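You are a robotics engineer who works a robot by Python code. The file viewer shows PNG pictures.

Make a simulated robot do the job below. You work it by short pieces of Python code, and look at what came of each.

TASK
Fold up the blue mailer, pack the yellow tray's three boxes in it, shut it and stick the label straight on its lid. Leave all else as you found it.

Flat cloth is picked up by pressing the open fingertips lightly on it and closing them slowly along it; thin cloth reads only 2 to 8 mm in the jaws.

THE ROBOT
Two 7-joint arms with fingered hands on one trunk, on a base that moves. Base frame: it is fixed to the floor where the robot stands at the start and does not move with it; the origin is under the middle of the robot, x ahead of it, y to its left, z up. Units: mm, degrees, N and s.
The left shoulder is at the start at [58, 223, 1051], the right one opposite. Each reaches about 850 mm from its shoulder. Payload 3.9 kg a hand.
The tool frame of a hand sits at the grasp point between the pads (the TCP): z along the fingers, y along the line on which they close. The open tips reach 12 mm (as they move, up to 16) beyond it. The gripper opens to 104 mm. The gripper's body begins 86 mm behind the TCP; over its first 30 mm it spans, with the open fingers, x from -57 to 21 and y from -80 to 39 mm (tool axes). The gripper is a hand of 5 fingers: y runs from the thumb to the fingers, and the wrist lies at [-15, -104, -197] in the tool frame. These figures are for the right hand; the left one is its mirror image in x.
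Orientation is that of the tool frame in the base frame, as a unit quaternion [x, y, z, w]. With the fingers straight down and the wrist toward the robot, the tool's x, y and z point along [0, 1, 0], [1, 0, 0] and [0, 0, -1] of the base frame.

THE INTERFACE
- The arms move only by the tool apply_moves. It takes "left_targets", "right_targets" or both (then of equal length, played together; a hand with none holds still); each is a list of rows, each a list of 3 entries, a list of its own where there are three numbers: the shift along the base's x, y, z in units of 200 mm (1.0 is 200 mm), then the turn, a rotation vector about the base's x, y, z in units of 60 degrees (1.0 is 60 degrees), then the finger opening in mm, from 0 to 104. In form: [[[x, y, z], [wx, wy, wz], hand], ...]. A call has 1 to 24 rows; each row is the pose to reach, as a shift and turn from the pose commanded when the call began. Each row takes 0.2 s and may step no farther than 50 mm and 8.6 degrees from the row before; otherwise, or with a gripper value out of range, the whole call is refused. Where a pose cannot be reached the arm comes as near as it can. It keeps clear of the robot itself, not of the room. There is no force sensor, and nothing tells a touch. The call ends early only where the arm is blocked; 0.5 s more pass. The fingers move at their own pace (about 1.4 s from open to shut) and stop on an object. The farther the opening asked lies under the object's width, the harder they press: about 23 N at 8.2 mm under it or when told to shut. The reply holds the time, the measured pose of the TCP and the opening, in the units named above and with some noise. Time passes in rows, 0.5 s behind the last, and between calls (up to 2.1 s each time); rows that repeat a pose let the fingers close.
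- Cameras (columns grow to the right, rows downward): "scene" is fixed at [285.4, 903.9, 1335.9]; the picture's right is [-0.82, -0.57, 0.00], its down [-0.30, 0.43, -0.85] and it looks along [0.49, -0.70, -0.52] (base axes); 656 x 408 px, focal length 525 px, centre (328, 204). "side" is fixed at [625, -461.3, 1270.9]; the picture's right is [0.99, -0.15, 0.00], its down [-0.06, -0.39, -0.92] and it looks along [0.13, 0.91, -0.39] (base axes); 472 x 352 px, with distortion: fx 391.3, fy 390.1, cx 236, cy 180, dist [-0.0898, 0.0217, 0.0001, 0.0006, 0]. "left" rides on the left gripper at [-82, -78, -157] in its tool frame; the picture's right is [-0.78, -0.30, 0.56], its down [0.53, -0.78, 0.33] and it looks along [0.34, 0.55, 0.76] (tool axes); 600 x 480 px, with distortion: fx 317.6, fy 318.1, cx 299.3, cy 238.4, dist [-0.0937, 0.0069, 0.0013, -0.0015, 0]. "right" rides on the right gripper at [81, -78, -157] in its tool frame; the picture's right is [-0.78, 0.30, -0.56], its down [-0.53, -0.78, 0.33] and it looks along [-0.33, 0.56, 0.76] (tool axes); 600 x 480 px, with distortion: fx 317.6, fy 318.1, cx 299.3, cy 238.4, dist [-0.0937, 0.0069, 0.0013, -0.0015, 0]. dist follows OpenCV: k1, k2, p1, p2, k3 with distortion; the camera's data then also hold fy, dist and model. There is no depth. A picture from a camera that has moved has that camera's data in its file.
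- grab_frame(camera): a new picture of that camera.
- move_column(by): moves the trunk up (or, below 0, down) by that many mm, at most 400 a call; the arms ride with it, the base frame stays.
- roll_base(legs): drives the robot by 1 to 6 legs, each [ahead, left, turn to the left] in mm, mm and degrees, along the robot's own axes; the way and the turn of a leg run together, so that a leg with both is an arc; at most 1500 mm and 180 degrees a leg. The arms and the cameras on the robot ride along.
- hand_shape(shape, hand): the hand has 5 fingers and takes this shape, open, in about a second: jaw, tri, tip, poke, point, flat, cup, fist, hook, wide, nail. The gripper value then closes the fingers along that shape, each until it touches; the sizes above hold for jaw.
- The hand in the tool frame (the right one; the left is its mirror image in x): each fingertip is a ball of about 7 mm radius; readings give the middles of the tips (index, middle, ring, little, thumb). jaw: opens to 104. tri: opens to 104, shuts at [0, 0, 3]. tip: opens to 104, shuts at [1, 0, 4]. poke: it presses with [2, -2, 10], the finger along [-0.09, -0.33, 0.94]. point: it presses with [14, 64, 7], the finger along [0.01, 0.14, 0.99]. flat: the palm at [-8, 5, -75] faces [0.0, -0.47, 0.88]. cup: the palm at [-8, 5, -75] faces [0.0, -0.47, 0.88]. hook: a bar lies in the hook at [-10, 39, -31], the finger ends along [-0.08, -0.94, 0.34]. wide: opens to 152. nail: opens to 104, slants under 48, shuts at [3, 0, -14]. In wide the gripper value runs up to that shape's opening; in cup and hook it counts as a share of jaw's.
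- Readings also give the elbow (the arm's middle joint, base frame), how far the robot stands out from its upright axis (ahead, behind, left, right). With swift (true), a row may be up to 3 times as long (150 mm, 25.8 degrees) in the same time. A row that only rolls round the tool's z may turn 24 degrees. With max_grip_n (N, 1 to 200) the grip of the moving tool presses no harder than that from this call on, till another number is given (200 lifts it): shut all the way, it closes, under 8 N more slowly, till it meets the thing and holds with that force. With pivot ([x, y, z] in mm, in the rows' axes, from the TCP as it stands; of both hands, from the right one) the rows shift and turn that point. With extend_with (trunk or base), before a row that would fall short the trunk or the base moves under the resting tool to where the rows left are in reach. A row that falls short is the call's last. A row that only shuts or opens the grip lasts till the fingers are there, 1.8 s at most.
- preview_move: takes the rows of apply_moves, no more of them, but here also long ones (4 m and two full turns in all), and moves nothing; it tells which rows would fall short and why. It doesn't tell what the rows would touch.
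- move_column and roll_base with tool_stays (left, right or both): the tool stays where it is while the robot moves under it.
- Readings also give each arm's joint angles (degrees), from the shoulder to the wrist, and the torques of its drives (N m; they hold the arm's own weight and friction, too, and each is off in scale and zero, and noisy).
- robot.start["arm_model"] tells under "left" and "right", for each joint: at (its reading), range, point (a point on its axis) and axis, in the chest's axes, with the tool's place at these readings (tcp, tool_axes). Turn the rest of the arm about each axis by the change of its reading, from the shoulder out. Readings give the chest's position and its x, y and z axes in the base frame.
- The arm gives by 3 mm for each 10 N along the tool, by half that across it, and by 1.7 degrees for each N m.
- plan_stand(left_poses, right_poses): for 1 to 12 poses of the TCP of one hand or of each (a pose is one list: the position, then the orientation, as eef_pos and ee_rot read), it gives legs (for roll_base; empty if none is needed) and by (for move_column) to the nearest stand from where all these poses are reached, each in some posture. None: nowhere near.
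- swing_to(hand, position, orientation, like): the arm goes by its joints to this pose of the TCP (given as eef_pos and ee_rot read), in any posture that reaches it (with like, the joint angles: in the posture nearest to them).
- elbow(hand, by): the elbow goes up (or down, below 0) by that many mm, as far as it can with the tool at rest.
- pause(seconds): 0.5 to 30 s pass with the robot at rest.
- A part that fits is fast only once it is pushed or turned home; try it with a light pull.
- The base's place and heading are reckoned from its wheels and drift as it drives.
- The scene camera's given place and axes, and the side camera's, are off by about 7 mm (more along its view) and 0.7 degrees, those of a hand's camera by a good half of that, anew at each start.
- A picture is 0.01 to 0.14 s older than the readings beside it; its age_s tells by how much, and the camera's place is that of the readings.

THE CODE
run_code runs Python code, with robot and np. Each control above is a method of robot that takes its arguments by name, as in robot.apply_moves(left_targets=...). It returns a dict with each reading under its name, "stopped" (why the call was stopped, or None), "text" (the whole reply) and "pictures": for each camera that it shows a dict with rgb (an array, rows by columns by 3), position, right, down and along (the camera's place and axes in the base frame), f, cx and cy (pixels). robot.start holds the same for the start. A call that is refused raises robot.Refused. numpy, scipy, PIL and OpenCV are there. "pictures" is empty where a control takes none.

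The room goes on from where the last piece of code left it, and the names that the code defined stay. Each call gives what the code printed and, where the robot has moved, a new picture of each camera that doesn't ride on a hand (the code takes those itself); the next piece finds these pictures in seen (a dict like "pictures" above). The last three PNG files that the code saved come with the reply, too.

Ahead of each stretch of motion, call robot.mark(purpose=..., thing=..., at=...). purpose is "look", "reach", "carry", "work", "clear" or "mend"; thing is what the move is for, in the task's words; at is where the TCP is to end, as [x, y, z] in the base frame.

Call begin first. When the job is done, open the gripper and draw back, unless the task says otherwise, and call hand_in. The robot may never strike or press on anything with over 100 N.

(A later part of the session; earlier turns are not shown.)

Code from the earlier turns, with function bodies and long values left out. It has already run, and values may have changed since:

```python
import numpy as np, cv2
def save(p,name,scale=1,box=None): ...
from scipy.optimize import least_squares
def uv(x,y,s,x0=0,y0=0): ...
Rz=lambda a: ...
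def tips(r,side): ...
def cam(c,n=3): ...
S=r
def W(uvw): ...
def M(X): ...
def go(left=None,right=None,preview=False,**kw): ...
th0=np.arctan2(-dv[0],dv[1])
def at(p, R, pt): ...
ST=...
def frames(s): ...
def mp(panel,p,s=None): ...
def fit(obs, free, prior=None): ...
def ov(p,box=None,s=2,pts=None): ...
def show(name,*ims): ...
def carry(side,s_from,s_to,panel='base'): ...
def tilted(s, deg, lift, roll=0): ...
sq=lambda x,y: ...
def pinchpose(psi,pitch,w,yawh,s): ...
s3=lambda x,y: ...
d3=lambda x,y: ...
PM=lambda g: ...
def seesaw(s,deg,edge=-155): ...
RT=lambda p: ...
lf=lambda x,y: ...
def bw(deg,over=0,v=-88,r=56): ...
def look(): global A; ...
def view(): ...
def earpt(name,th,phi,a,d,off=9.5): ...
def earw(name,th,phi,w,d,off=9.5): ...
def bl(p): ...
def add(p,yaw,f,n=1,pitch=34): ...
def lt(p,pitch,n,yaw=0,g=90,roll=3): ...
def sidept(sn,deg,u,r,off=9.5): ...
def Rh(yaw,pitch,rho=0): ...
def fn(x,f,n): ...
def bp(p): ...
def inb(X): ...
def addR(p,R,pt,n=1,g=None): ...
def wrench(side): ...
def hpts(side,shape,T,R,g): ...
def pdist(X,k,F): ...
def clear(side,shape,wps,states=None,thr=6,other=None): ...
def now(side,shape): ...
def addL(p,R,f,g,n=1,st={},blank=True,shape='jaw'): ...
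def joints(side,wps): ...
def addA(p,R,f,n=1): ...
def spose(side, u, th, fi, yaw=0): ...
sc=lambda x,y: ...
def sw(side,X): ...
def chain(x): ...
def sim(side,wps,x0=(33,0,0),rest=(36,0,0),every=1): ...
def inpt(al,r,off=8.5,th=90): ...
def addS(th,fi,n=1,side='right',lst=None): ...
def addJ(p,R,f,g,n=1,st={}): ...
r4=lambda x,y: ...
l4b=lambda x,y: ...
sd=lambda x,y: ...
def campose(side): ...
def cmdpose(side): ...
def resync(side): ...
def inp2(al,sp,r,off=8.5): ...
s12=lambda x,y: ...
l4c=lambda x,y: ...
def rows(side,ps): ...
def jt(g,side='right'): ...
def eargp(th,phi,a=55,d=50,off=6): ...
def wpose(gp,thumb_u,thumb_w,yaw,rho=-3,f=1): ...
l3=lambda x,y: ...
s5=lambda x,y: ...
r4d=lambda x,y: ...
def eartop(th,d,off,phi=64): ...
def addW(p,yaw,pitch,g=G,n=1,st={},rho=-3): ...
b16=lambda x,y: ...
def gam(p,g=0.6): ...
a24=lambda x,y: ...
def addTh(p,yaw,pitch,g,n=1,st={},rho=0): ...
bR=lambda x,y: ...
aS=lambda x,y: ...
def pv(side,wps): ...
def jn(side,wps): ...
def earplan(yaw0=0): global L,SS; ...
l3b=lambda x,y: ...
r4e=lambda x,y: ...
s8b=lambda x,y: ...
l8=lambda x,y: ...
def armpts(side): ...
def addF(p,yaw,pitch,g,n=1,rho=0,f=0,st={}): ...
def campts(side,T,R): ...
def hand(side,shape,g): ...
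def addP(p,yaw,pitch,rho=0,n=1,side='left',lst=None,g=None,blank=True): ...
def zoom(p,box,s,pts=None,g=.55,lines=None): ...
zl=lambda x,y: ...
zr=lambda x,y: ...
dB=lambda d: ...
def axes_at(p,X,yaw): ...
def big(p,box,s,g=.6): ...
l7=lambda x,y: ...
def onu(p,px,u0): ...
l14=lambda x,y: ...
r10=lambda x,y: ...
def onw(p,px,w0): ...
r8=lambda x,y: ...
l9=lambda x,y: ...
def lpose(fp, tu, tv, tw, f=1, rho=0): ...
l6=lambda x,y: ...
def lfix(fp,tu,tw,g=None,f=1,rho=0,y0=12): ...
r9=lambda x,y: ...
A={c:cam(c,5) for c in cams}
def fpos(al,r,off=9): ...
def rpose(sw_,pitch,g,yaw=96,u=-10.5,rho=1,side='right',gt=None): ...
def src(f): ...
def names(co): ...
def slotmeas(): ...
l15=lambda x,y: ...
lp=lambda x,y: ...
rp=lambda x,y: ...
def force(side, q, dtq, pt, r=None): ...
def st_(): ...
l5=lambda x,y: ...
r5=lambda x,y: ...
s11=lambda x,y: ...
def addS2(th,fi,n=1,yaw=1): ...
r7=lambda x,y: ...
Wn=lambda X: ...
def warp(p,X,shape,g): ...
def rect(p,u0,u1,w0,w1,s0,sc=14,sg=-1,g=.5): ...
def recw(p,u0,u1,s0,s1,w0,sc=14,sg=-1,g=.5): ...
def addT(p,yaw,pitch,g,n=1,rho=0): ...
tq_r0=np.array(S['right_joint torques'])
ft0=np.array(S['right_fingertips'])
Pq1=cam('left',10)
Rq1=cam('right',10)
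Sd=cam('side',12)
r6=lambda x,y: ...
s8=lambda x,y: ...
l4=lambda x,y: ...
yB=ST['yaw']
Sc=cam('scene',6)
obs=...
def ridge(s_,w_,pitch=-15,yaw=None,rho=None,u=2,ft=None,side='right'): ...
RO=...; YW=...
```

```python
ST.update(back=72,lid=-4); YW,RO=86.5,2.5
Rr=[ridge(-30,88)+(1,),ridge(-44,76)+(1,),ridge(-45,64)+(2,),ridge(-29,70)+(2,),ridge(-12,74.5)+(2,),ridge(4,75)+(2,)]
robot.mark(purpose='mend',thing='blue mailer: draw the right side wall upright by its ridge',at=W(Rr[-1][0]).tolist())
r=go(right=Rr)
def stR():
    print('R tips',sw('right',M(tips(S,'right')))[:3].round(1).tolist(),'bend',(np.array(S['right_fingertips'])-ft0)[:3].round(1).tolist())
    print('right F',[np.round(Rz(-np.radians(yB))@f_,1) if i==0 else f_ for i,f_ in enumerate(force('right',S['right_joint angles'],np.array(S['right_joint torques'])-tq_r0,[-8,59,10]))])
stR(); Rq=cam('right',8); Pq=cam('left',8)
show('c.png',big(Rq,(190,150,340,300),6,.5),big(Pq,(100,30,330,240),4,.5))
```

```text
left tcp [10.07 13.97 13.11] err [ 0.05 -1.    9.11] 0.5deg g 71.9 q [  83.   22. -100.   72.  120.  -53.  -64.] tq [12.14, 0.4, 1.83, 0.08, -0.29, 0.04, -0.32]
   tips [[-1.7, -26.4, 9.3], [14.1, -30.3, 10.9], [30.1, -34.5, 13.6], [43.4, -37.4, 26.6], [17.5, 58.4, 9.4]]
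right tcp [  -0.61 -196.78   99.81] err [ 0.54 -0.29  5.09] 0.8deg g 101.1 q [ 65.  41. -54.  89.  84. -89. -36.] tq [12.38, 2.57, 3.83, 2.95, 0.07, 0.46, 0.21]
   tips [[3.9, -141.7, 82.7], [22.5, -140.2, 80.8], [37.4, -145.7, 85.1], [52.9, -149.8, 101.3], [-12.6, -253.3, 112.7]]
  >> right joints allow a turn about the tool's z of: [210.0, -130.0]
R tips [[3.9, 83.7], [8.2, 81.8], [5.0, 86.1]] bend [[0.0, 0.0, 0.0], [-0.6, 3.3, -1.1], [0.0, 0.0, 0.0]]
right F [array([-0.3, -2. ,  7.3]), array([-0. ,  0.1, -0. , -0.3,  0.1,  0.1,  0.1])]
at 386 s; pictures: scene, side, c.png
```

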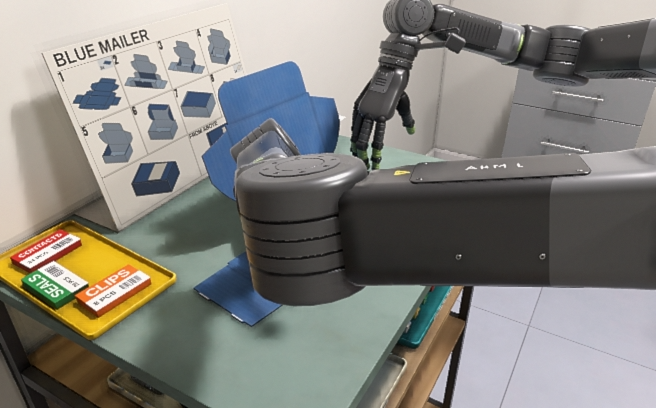

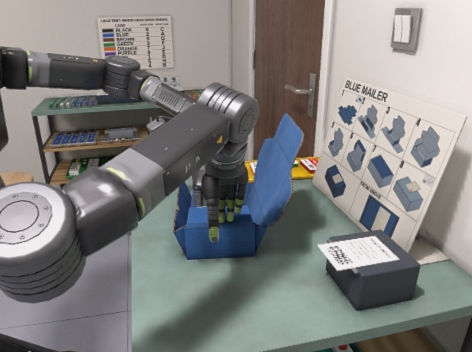

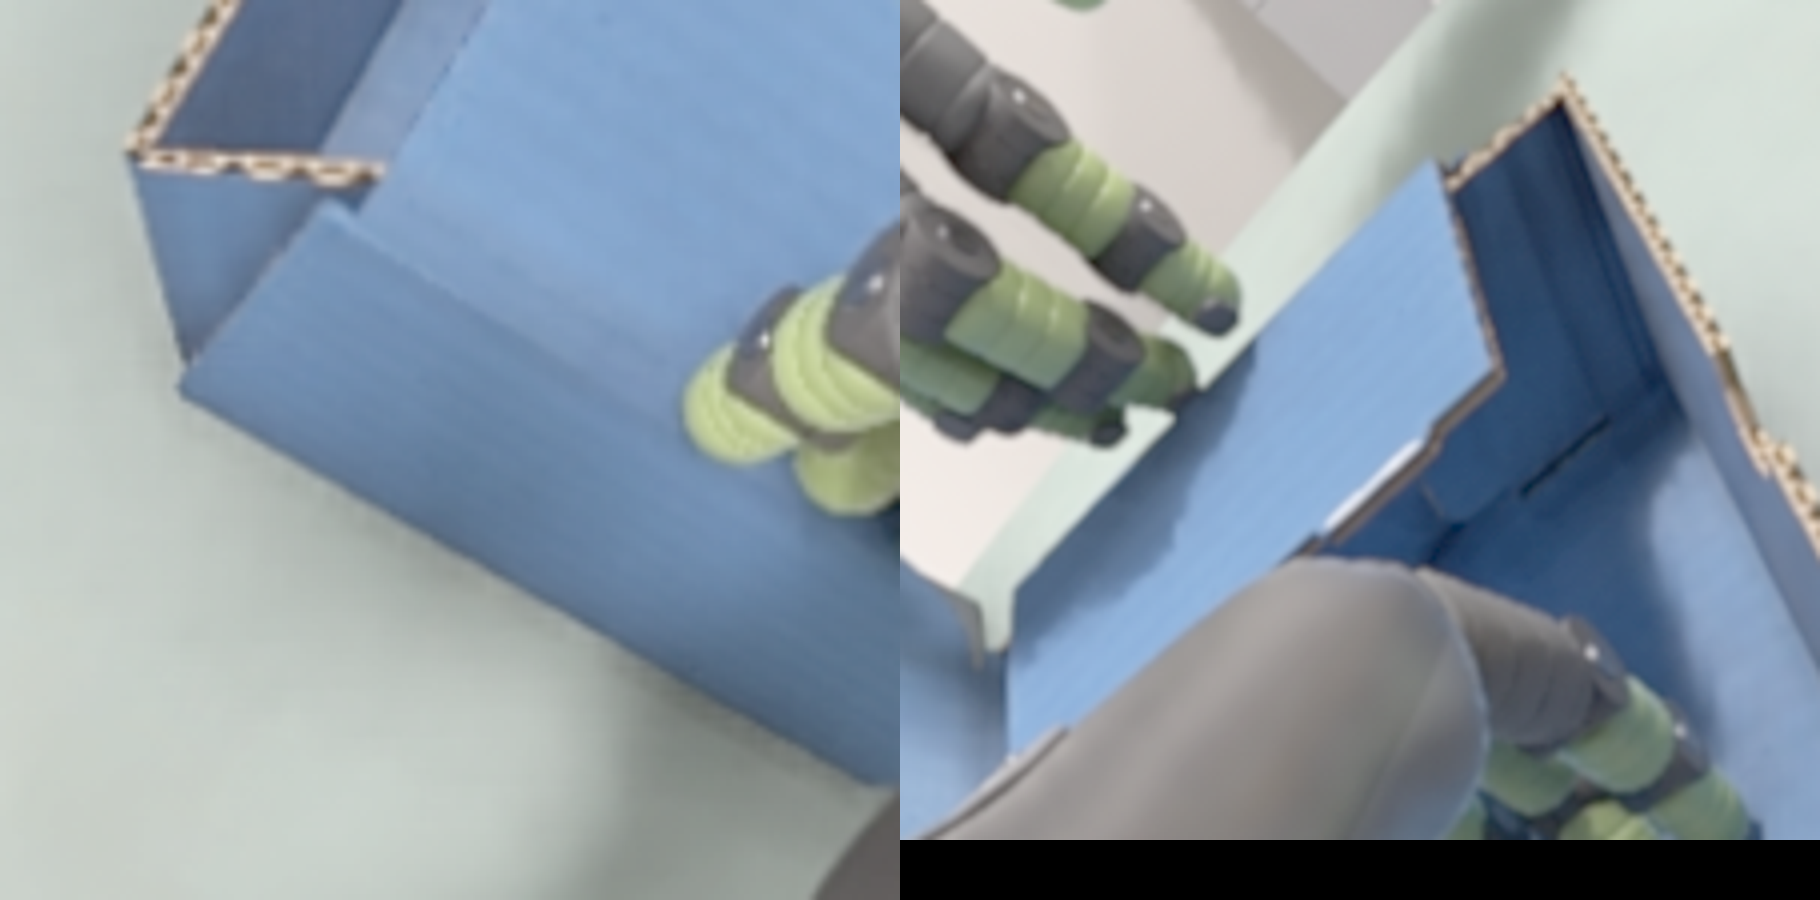

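```python
lq=lambda x,y:np.array(uv(x-900,y,4,100,30)); Sd=cam('side',10)
ST.update(outR=95,spR=35,inR=80,earRF=100,earRB=100)
obs=[(Rq,r6(330,203),'outR',(-68,-176,-1)),(Rq,r6(181,390),'base',(-68,-107,-2)),(Rq,r6(135,150),'front',(-134,-104.5,-1)),(Rq,r6(378,178),'earRF',(-130,-128,-1)),
(Pq,lq(1432,160),'inR',(-64,-183,-1.5)),(Pq,lq(1500,368),'inR',(-60,-248,-1.5)),(Pq,lq(1425,445),'inR',(-46,-251,-1.5)),(Pq,lq(1330,530),'inR',(-24,-251,-1.5)),(Pq,lq(1015,585),'inR',(64,-183,-1.5)),(Pq,lq(1565,80),'front',(-134,-104.5,-1)),(Pq,lq(1610,420),'base',(-49,-102,0)),(Pq,lq(1520,497),'base',(-21,-102,0))]
fit(obs,['outR','spR','inR','front','earRF'])
print([sw('right',mp(a,b)).round(1).tolist() for a,b in (('outR',(0,-176)),('inR',(0,-183)),('inR',(0,-251)))]); stR()
show('c.png',ov(Rq,(190,100,380,300),s=4.5),ov(Pq,(100,30,330,240),s=4))
show('d.png',big(Sd,(165,185,290,270),8,.5),ov(Sd,(165,185,290,270),s=7))
```

```text
{'outR': 95.3, 'spR': 68.5, 'inR': 16.0, 'front': 72.9, 'earRF': 115.0} res [[1.6, -0.6], [1.5, -3.1], [4.8, -1.0], [-0.9, -0.0], [2.5, -2.5], [-0.2, -1.4], [2.4, -2.1], [0.8, 0.1], [-0.3, 2.0], [-0.2, -3.1], [1.4, -2.1], [1.1, -1.6]]
[[[6.4, 69.7]], [[13.1, 71.7]], [[81.1, 71.8]]]
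R tips [[3.9, 83.7], [8.2, 81.8], [5.0, 86.1]] bend [[0.0, 0.0, 0.0], [-0.6, 3.3, -1.1], [0.0, 0.0, 0.0]]
right F [array([-0.3, -2. ,  7.3]), array([-0. ,  0.1, -0. , -0.3,  0.1,  0.1,  0.1])]
at 386 s; pictures: c.png, d.png
```

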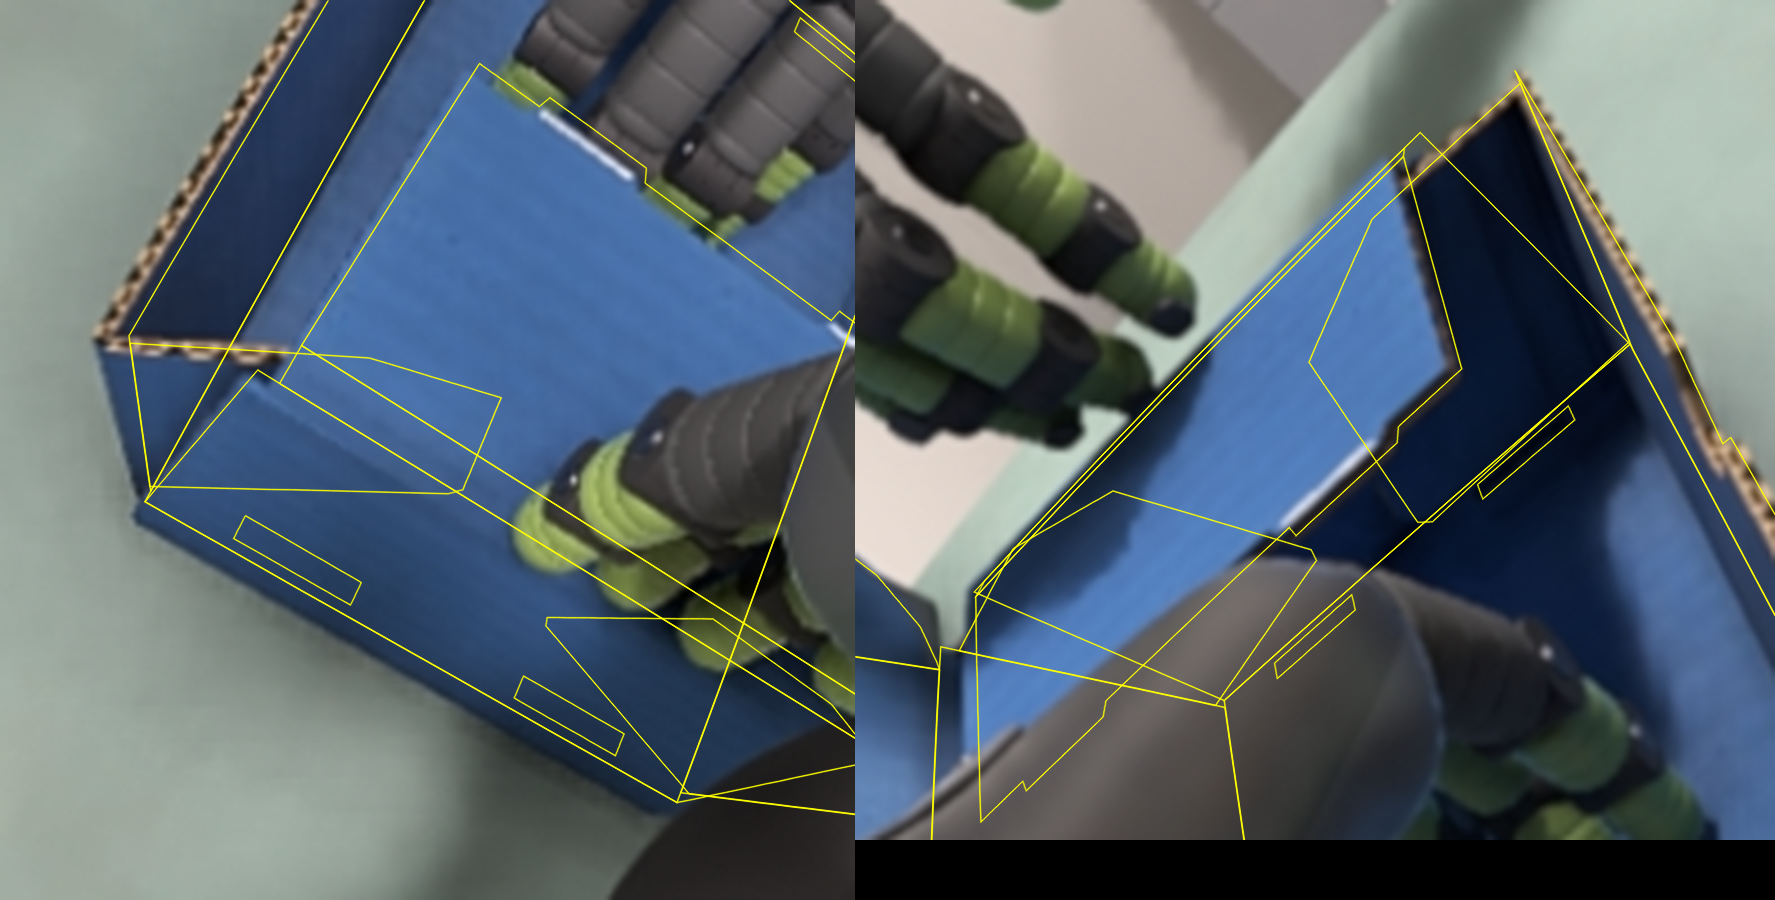

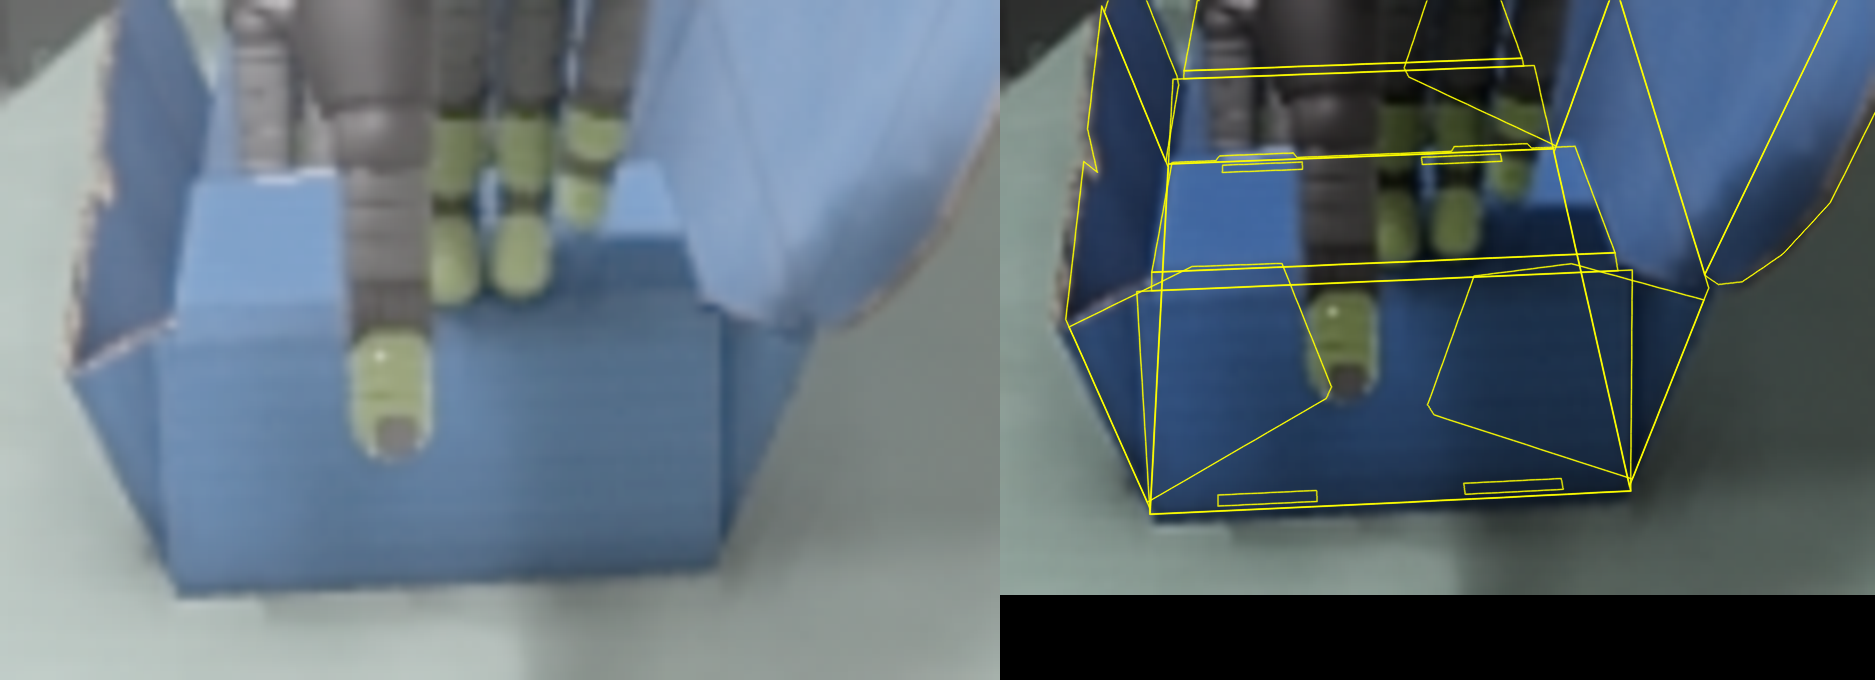

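```python
YW,RO=80,-1.5
Rr=[ridge(-1.5,75)+(2,),ridge(-4,62)+(2,),ridge(-5.5,55)+(1,)]
robot.mark(purpose='work',thing='blue mailer: press the top of the right side wall down',at=W(Rr[-1][0]).tolist())
r=go(right=Rr); stR(); Rq=cam('right',8); Pq=cam('left',8)
show('c.png',big(Rq,(180,130,340,300),6,.5),big(Pq,(100,30,330,240),4,.5))
```

```text
left tcp [ 7.77 15.27 12.01] err [-2.25  0.3   8.01] 0.5deg g 71.9 q [  83.   22. -100.   72.  120.  -53.  -64.] tq [13.15, 0.31, 1.79, 1.23, -0.05, -0.72, -0.14]
   tips [[-3.9, -25.1, 8.1], [12.2, -29.0, 8.8], [27.9, -33.2, 12.5], [41.2, -36.1, 25.4], [15.4, 59.2, 8.5]]
right tcp [  -7.61 -196.39   92.71] err [ 2.07  6.32 18.71] 4.3deg g 100.7 q [ 61.  45. -52.  98.  80. -82. -30.] tq [-0.53, 7.42, -4.68, -1.6, -2.37, -2.49, 0.1]
   tips [[5.0, -140.2, 78.7], [20.5, -142.8, 79.9], [36.6, -149.1, 83.7], [49.5, -156.1, 101.3], [-26.5, -251.7, 102.2]]
  >> right joints allow a turn about the tool's z of: [190.0, -150.0]
R tips [[5.5, 79.7], [5.3, 80.9], [1.5, 84.7]] bend [[-0.4, 1.5, -0.8], [1.4, 1.5, -2.6], [0.0, 0.0, 0.0]]
right F [array([-3.5,  2.6, 32.7]), array([-1.3,  1. ,  1. ,  0.2,  0.3,  0.5,  0.1])]
at 387 s; pictures: scene, side, c.png
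```

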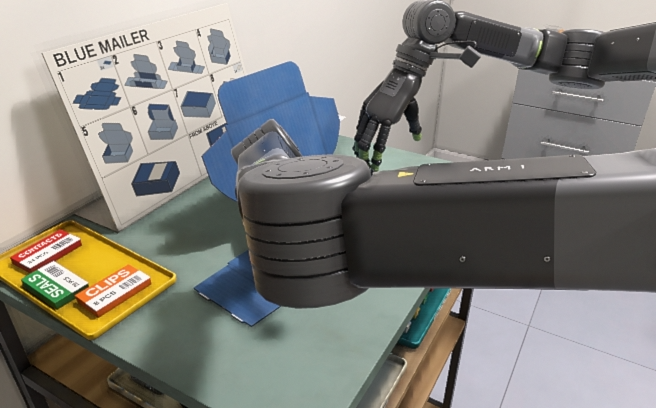

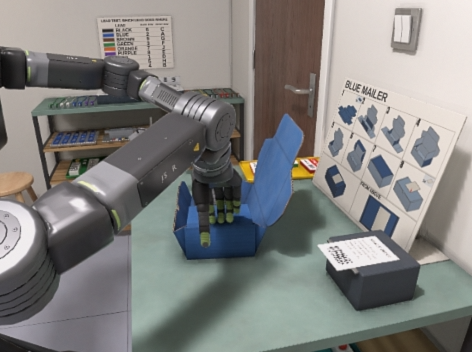

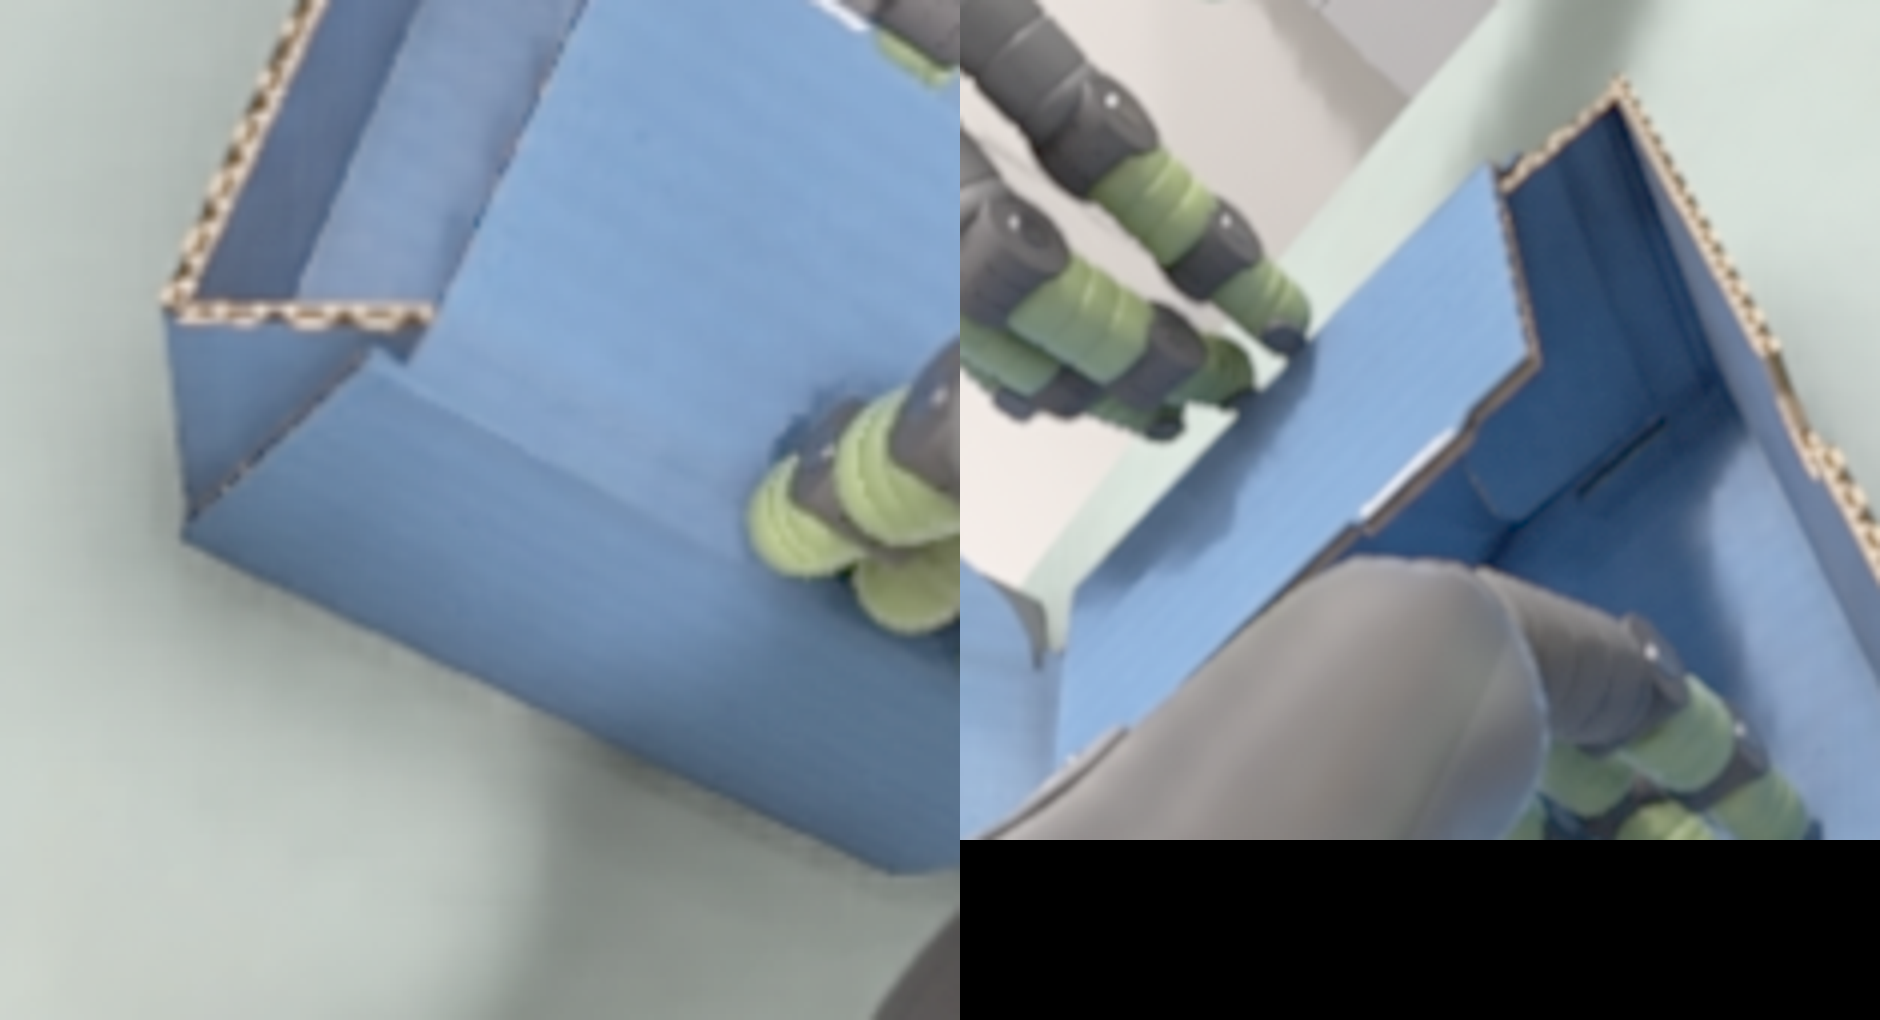

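```python
Sd=cam('side',12); Sc=cam('scene',6); r6b=lambda x,y:np.array(uv(x,y,6,180,130)); lq=lambda x,y:np.array(uv(x-960,y,4,100,30))
obs=[(Rq,r6b(372,350),'outR',(-68,-176,-1)),(Rq,r6b(182,538),'base',(-68,-107,-2)),(Rq,r6b(895,874),'base',(68,-107,-2)),(Rq,r6b(175,298),'front',(-134,-104.5,-1)),(Rq,r6b(430,320),'earRF',(-130,-128,-1)),(Rq,r6b(870,27),'inR',(-24,-251,-1.5)),
(Pq,lq(1492,165),'inR',(-64,-183,-1.5)),(Pq,lq(1535,355),'inR',(-60,-248,-1.5)),(Pq,lq(1457,432),'inR',(-46,-251,-1.5)),(Pq,lq(1365,517),'inR',(-24,-251,-1.5)),(Pq,lq(1075,590),'inR',(64,-183,-1.5)),(Pq,lq(1620,85),'front',(-134,-104.5,-1)),(Pq,lq(1665,420),'base',(-49,-102,0)),(Pq,lq(1578,497),'base',(-21,-102,0))]
fit(obs,['u','v','yaw','outR','spR','inR','front','earRF']); yB=ST['yaw']
print([sw('right',mp(a,b)).round(1).tolist() for a,b in (('outR',(0,-176)),('inR',(0,-183)),('inR',(0,-251)))]); stR()
show('c.png',big(Rq,(225,165,275,205),18,.5),big(Pq,(220,50,275,95),16,.5))
show('d.png',big(Sd,(165,185,290,270),8,.5),recw(Rq,-90,-25,-15,35,72))
```

```text
{'u': 35.0, 'v': -43.4, 'yaw': -9.4, 'outR': 94.3, 'spR': 70.4, 'inR': 11.9, 'front': 72.8, 'earRF': 116.6} res [[-0.0, 2.0], [-0.9, -2.2], [0.8, -0.6], [1.6, 0.9], [-4.8, 0.2], [1.4, -0.1], [0.7, -1.3], [-1.8, 0.7], [1.4, -0.3], [-0.5, 1.7], [-0.1, 0.5], [-0.4, -1.1], [1.4, -0.2], [0.5, -0.2]]
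[[[5.2, 69.8]], [[11.9, 71.7]], [[79.8, 75.8]]]
R tips [[6.6, 79.7], [6.6, 80.9], [2.9, 84.7]] bend [[-0.4, 1.5, -0.8], [1.4, 1.5, -2.6], [0.0, 0.0, 0.0]]
right F [array([-3.6,  2.6, 32.7]), array([-1.3,  1. ,  1. ,  0.2,  0.3,  0.5,  0.1])]
at 387 s; pictures: c.png, d.png
```

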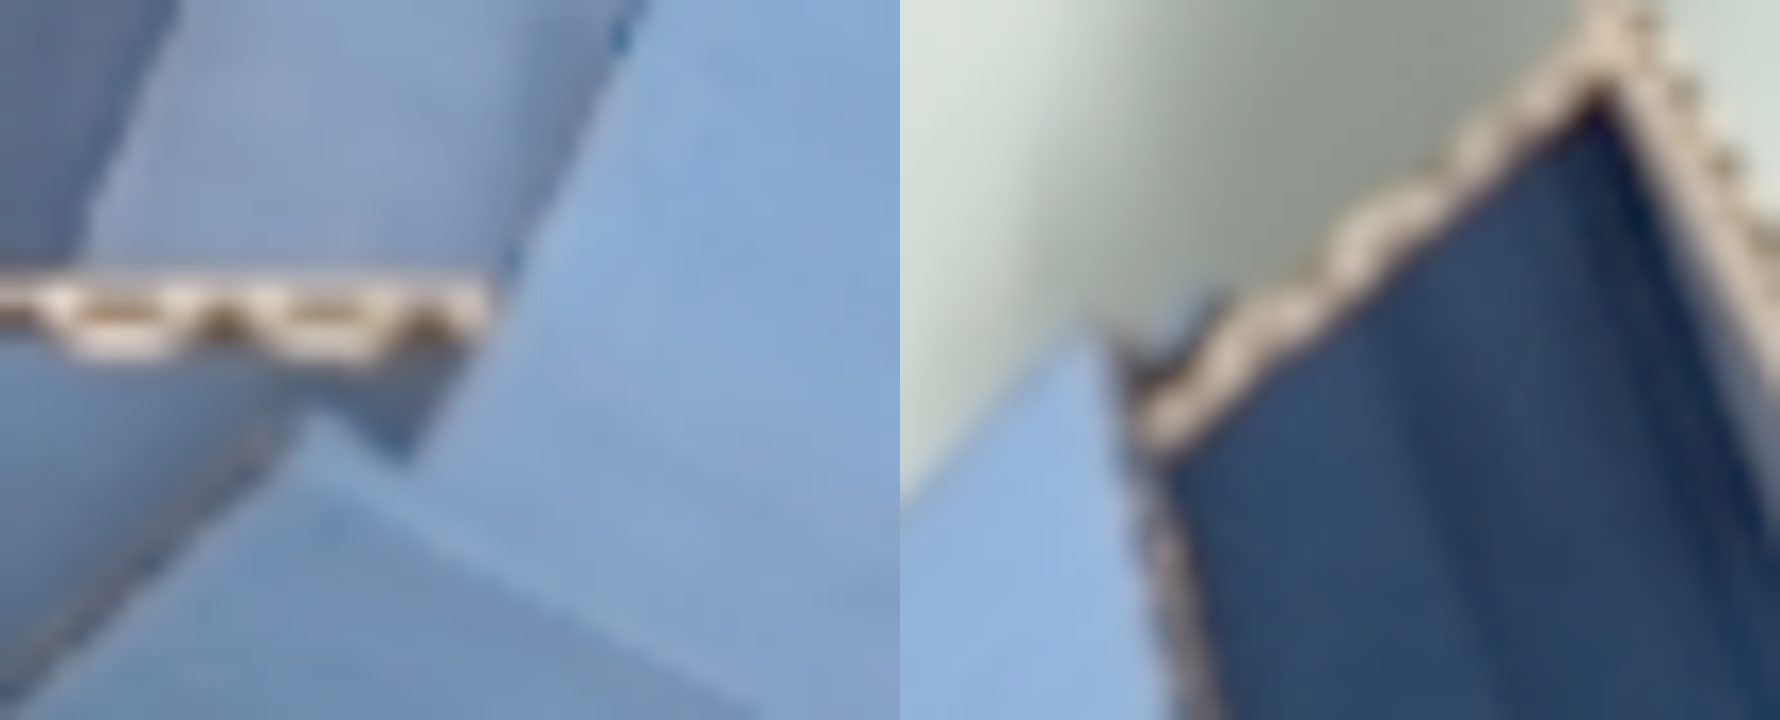

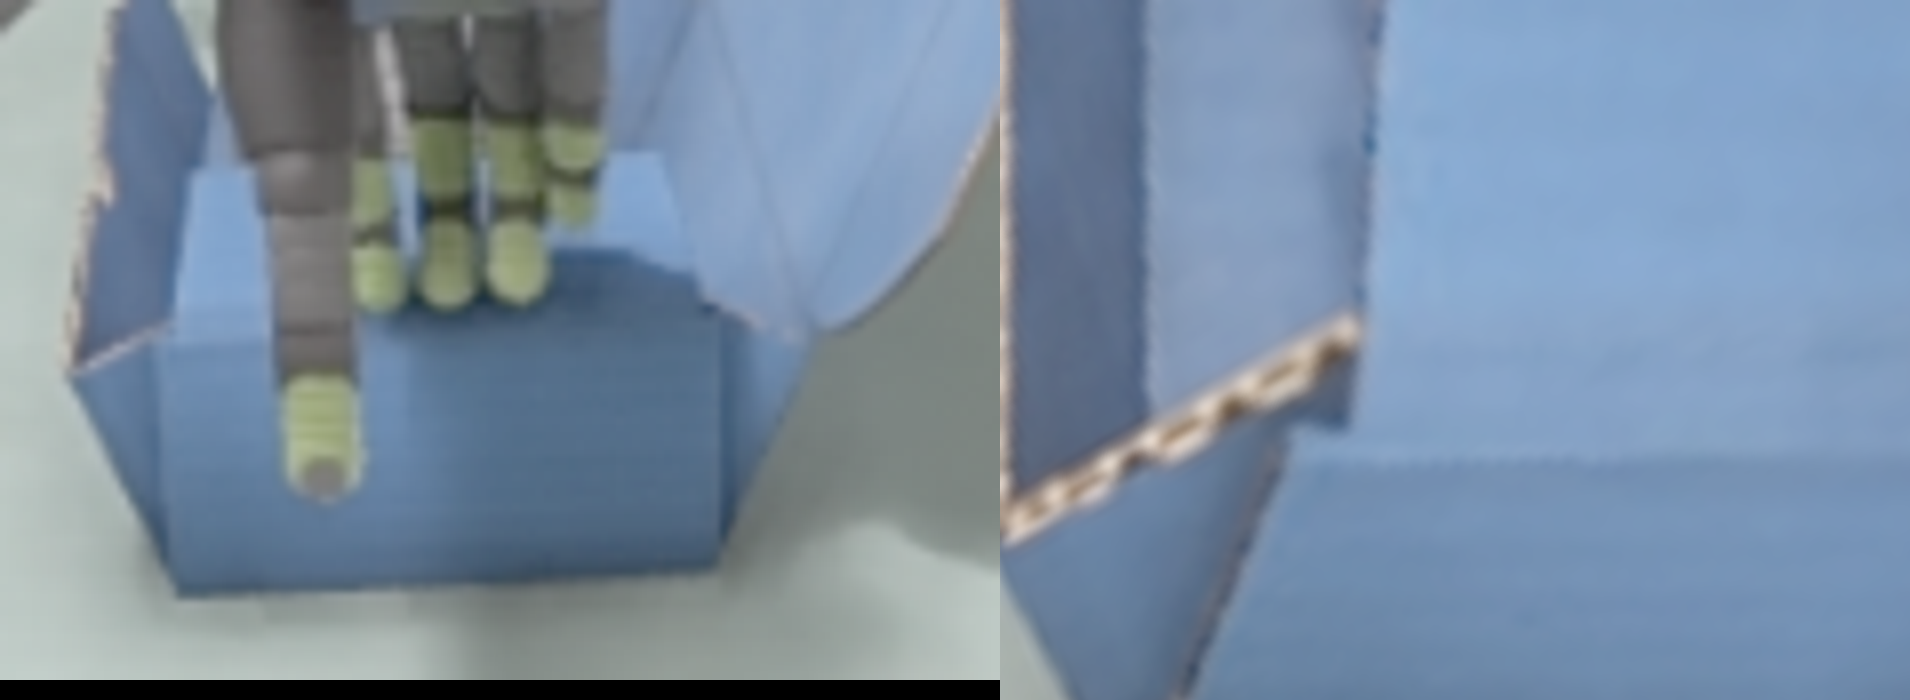

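```python
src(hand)
def lwall(thb,thf,off,d=31,tw=55,gap=0,yaw=8,phi=None,pr=True):
    # left hand: middle tip on the back ear's top edge, thumb against the front wall's outside
    fp=eartop(thb,d,off,ST['earLB'] if phi is None else phi); F=frames(dict(ST,front=thf))
    def mk(x):
        R=Rh(yB+yaw,x[1]); t=jt(x[0],'left'); T=at(bp(fp),R,t[1]); return T,R,inb(T+t@(Rz(th0).T@R).T)
    def f(x):
        T,R,X=mk(x); P_,r_,n_=hpts('left','jaw',T,R,x[0]); k=np.array([n[0]=='t' for n in n_])
        Y=(P_[k]-F['front'][:3,3])@F['front'][:3,:3]; e=np.maximum(0,-134-Y[:,0]); dd=np.where(e>0,np.hypot(e,Y[:,2]+1)*np.where((Y[:,2]<-1)|(e>6),1,-1),-(Y[:,2]+1))-r_[k]-1.5
        return [dd.min()-gap,X[4,2]-tw]
    x=least_squares(f,[152,5],bounds=([60,-20],[152.01,40]),diff_step=1e-3).x; T,R,X=mk(x)
    if pr: print('g %.1f pitch %.1f'%tuple(x),X[[0,1,2,4]].round(1).tolist(),np.round(f(x),1))
    return T,R,float(min(x[0],152))
ST.update(back=72,earLB=63)
for a in [(72,73,15,31,66,6),(72,73,7,31,58,1),(78,78,5,31,54,0),(84,84,4,31,51,0),(89,89,3,31,49,0)]: lwall(*a)
```

```text
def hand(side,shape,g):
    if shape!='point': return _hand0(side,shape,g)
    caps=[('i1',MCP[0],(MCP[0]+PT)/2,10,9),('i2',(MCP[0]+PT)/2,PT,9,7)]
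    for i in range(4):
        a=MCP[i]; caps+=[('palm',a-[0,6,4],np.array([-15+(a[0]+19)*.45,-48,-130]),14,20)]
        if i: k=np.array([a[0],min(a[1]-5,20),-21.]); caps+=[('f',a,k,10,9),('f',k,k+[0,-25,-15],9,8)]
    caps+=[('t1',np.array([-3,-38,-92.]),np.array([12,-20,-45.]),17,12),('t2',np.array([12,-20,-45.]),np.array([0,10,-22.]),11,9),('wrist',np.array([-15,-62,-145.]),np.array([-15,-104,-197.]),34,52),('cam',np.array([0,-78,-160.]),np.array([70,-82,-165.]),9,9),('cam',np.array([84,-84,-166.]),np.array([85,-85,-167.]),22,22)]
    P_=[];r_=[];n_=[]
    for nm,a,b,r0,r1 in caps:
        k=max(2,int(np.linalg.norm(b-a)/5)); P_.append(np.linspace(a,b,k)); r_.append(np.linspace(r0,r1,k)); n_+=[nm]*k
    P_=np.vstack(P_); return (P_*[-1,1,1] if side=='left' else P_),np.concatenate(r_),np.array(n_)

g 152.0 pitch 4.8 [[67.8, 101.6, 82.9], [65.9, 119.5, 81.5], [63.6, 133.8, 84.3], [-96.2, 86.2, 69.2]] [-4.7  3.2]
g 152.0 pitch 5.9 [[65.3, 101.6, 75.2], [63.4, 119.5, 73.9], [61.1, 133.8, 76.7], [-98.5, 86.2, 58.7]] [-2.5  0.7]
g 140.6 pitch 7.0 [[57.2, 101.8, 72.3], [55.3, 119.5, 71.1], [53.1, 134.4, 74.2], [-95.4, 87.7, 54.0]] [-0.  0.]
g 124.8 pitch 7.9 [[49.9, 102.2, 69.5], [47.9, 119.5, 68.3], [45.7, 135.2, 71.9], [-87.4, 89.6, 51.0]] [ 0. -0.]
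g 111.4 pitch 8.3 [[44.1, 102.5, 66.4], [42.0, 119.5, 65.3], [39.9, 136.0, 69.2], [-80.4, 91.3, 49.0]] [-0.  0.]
at 387 s; pictures: none, as the robot has not moved
```

```python
YW,RO=81.5,-0.5
Rr=[ridge(-4,64)+(1,),ridge(-2,72)+(1,),ridge(-4.5,73)+(2,)]
L=[(None,None,None,2)];SS=[{}]
addT([-33,54,45],-88,0,76); addT([-30,66,98],-60,1,100); addT([-26,94,108],-12,5,132)
h=lwall(72,82,15,31,60,0); G=h[2]; print(G)
L+=[(h[0]+dB([-17,0,14]),h[1],G,1),(h[0]+dB([-15,0,1]),h[1],G,1),(h[0]+dB([-2,0,0]),h[1],G,2)]; SS+=[{},{},dict(front=81,end=1)]
clear('left','jaw',L,SS,thr=9,other=armpts('right')); go(left=L,right=Rr,preview=True)
```

```text
[[-37.4, 8.8, 41.7], [-20.4, 9.4, 41.0], [-3.7, 9.0, 45.0], [-34.6, 100.0, 42.7]]
[[-6.7, 13.6, 96.0], [8.1, 22.1, 95.0], [23.2, 29.8, 99.0], [-59.0, 116.2, 94.9]]
[[42.1, 73.1, 119.0], [46.2, 90.1, 117.8], [49.5, 105.3, 121.1], [-98.6, 110.1, 106.9]]
g 145.7 pitch 8.4 [[67.8, 101.7, 82.8], [65.9, 119.5, 81.5], [63.5, 134.1, 84.5], [-89.1, 87.1, 60.0]] [ 0. -0.]
145.66555586299938
0 wp 0 {'base': (-7.0, 'm2'), 'outL': (1.4, 't2'), 'table': (-5.0, 'm2')}
1 wp 0 {'base': (-7.0, 'm2'), 'outL': (1.4, 't2'), 'table': (-5.0, 'm2')}
2 wp 1 {'base': (6.7, 'm2'), 'table': (8.7, 'm2')}
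3 wp 2 {}
4 wp 2 {}
5 wp 2 {}
6 wp 2 {}
7 wp 3 {}
8 wp 3 {}
9 wp 3 {}
10 wp 3 {}
11 wp 3 {}
12 wp 3 {}
13 wp 4 {}
14 wp 4 {}
15 wp 4 {}
16 wp 5 {'front': (5.7, 't2'), 'earLB': (6.7, 'm2')}
17 wp 6 {'front': (7.3, 't2'), 'earLB': (5.7, 'm2')}
18 wp 6 {'front': (1.3, 't2'), 'earLB': (6.5, 'm2')}
19 rows: every row is in reach
left fingertips at the last pose, as now bent (base frame): [[744.0, 378.0, 886.0], [744.0, 395.0, 886.0], [743.0, 412.0, 890.0], [742.0, 426.0, 903.0], [658.0, 379.0, 874.0]]
right fingertips at the last pose, as now bent (base frame): [[682.0, 176.0, 897.0], [699.0, 176.0, 896.0], [715.0, 170.0, 899.0], [729.0, 166.0, 918.0], [662.0, 64.0, 928.0]]
at 387 s; pictures: scene, side
```

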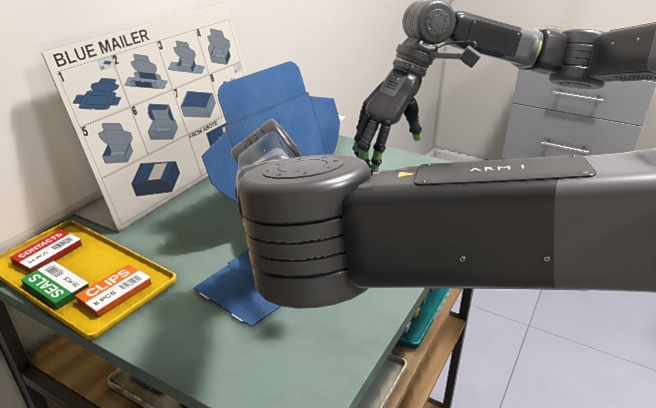

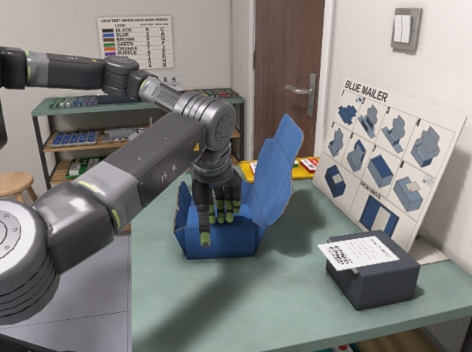

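```python
Rr=[ridge(-4,64)+(1,),ridge(-3,70.5)+(1,),ridge(-5.5,71)+(2,)]
robot.mark(purpose='mend',thing='blue mailer: reach the front wall and left back ear to stand the end walls up',at=W(L[-1][0]).tolist())
r=go(left=L,right=Rr); stR(); print(inb(M(tips(S,'left'))).round(1).tolist())
ST.update(front=81,outR=87,earRF=100,earRB=100); look(); save(A['left'],'l.png',5,(200,100,440,320))
```

```text
left tcp [36.87 55.14 62.11] err [-4.25  0.61  1.23] 0.4deg g 145.9 q [  98.   24. -116.  106.   39.  -66.  101.] tq [18.06, 0.36, 6.56, -1.02, -0.78, -0.1, -0.19]
   tips [[113.7, 46.4, 84.0], [115.2, 63.3, 83.5], [114.2, 82.0, 87.1], [107.9, 98.1, 107.4], [-46.3, 56.9, 63.5]]
right tcp [  -8.08 -203.07   98.91] err [0.53 1.43 8.72] 1.6deg g 101.5 q [ 64.  45. -54.  96.  82. -85. -29.] tq [7.32, 4.53, 1.02, 2.11, -0.74, -0.05, 0.09]
   tips [[3.3, -148.2, 81.9], [20.3, -150.5, 81.2], [35.5, -155.9, 86.5], [50.7, -159.8, 103.7], [-26.2, -258.1, 111.1]]
  >> left joints allow a turn about the tool's z of: [50.0, -110.0]
  >> right joints allow a turn about the tool's z of: [190.0, -140.0]
R tips [[-1.6, 82.9], [-1.0, 82.2], [-4.0, 87.5]] bend [[-0.4, 0.7, 0.0], [0.1, 1.7, -0.6], [0.0, 0.0, 0.0]]
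right F [array([-2.1, -1.2, 16.8]), array([-1. ,  1.1,  0.6,  0.5,  0.2,  0.5, -0. ])]
[[63.0, 101.5, 84.0], [61.7, 118.3, 83.5], [57.7, 136.7, 87.1], [48.9, 151.5, 107.4], [-96.6, 85.7, 63.5]]
at 392 s; pictures: scene, side, a.png, b.png, l.png
```

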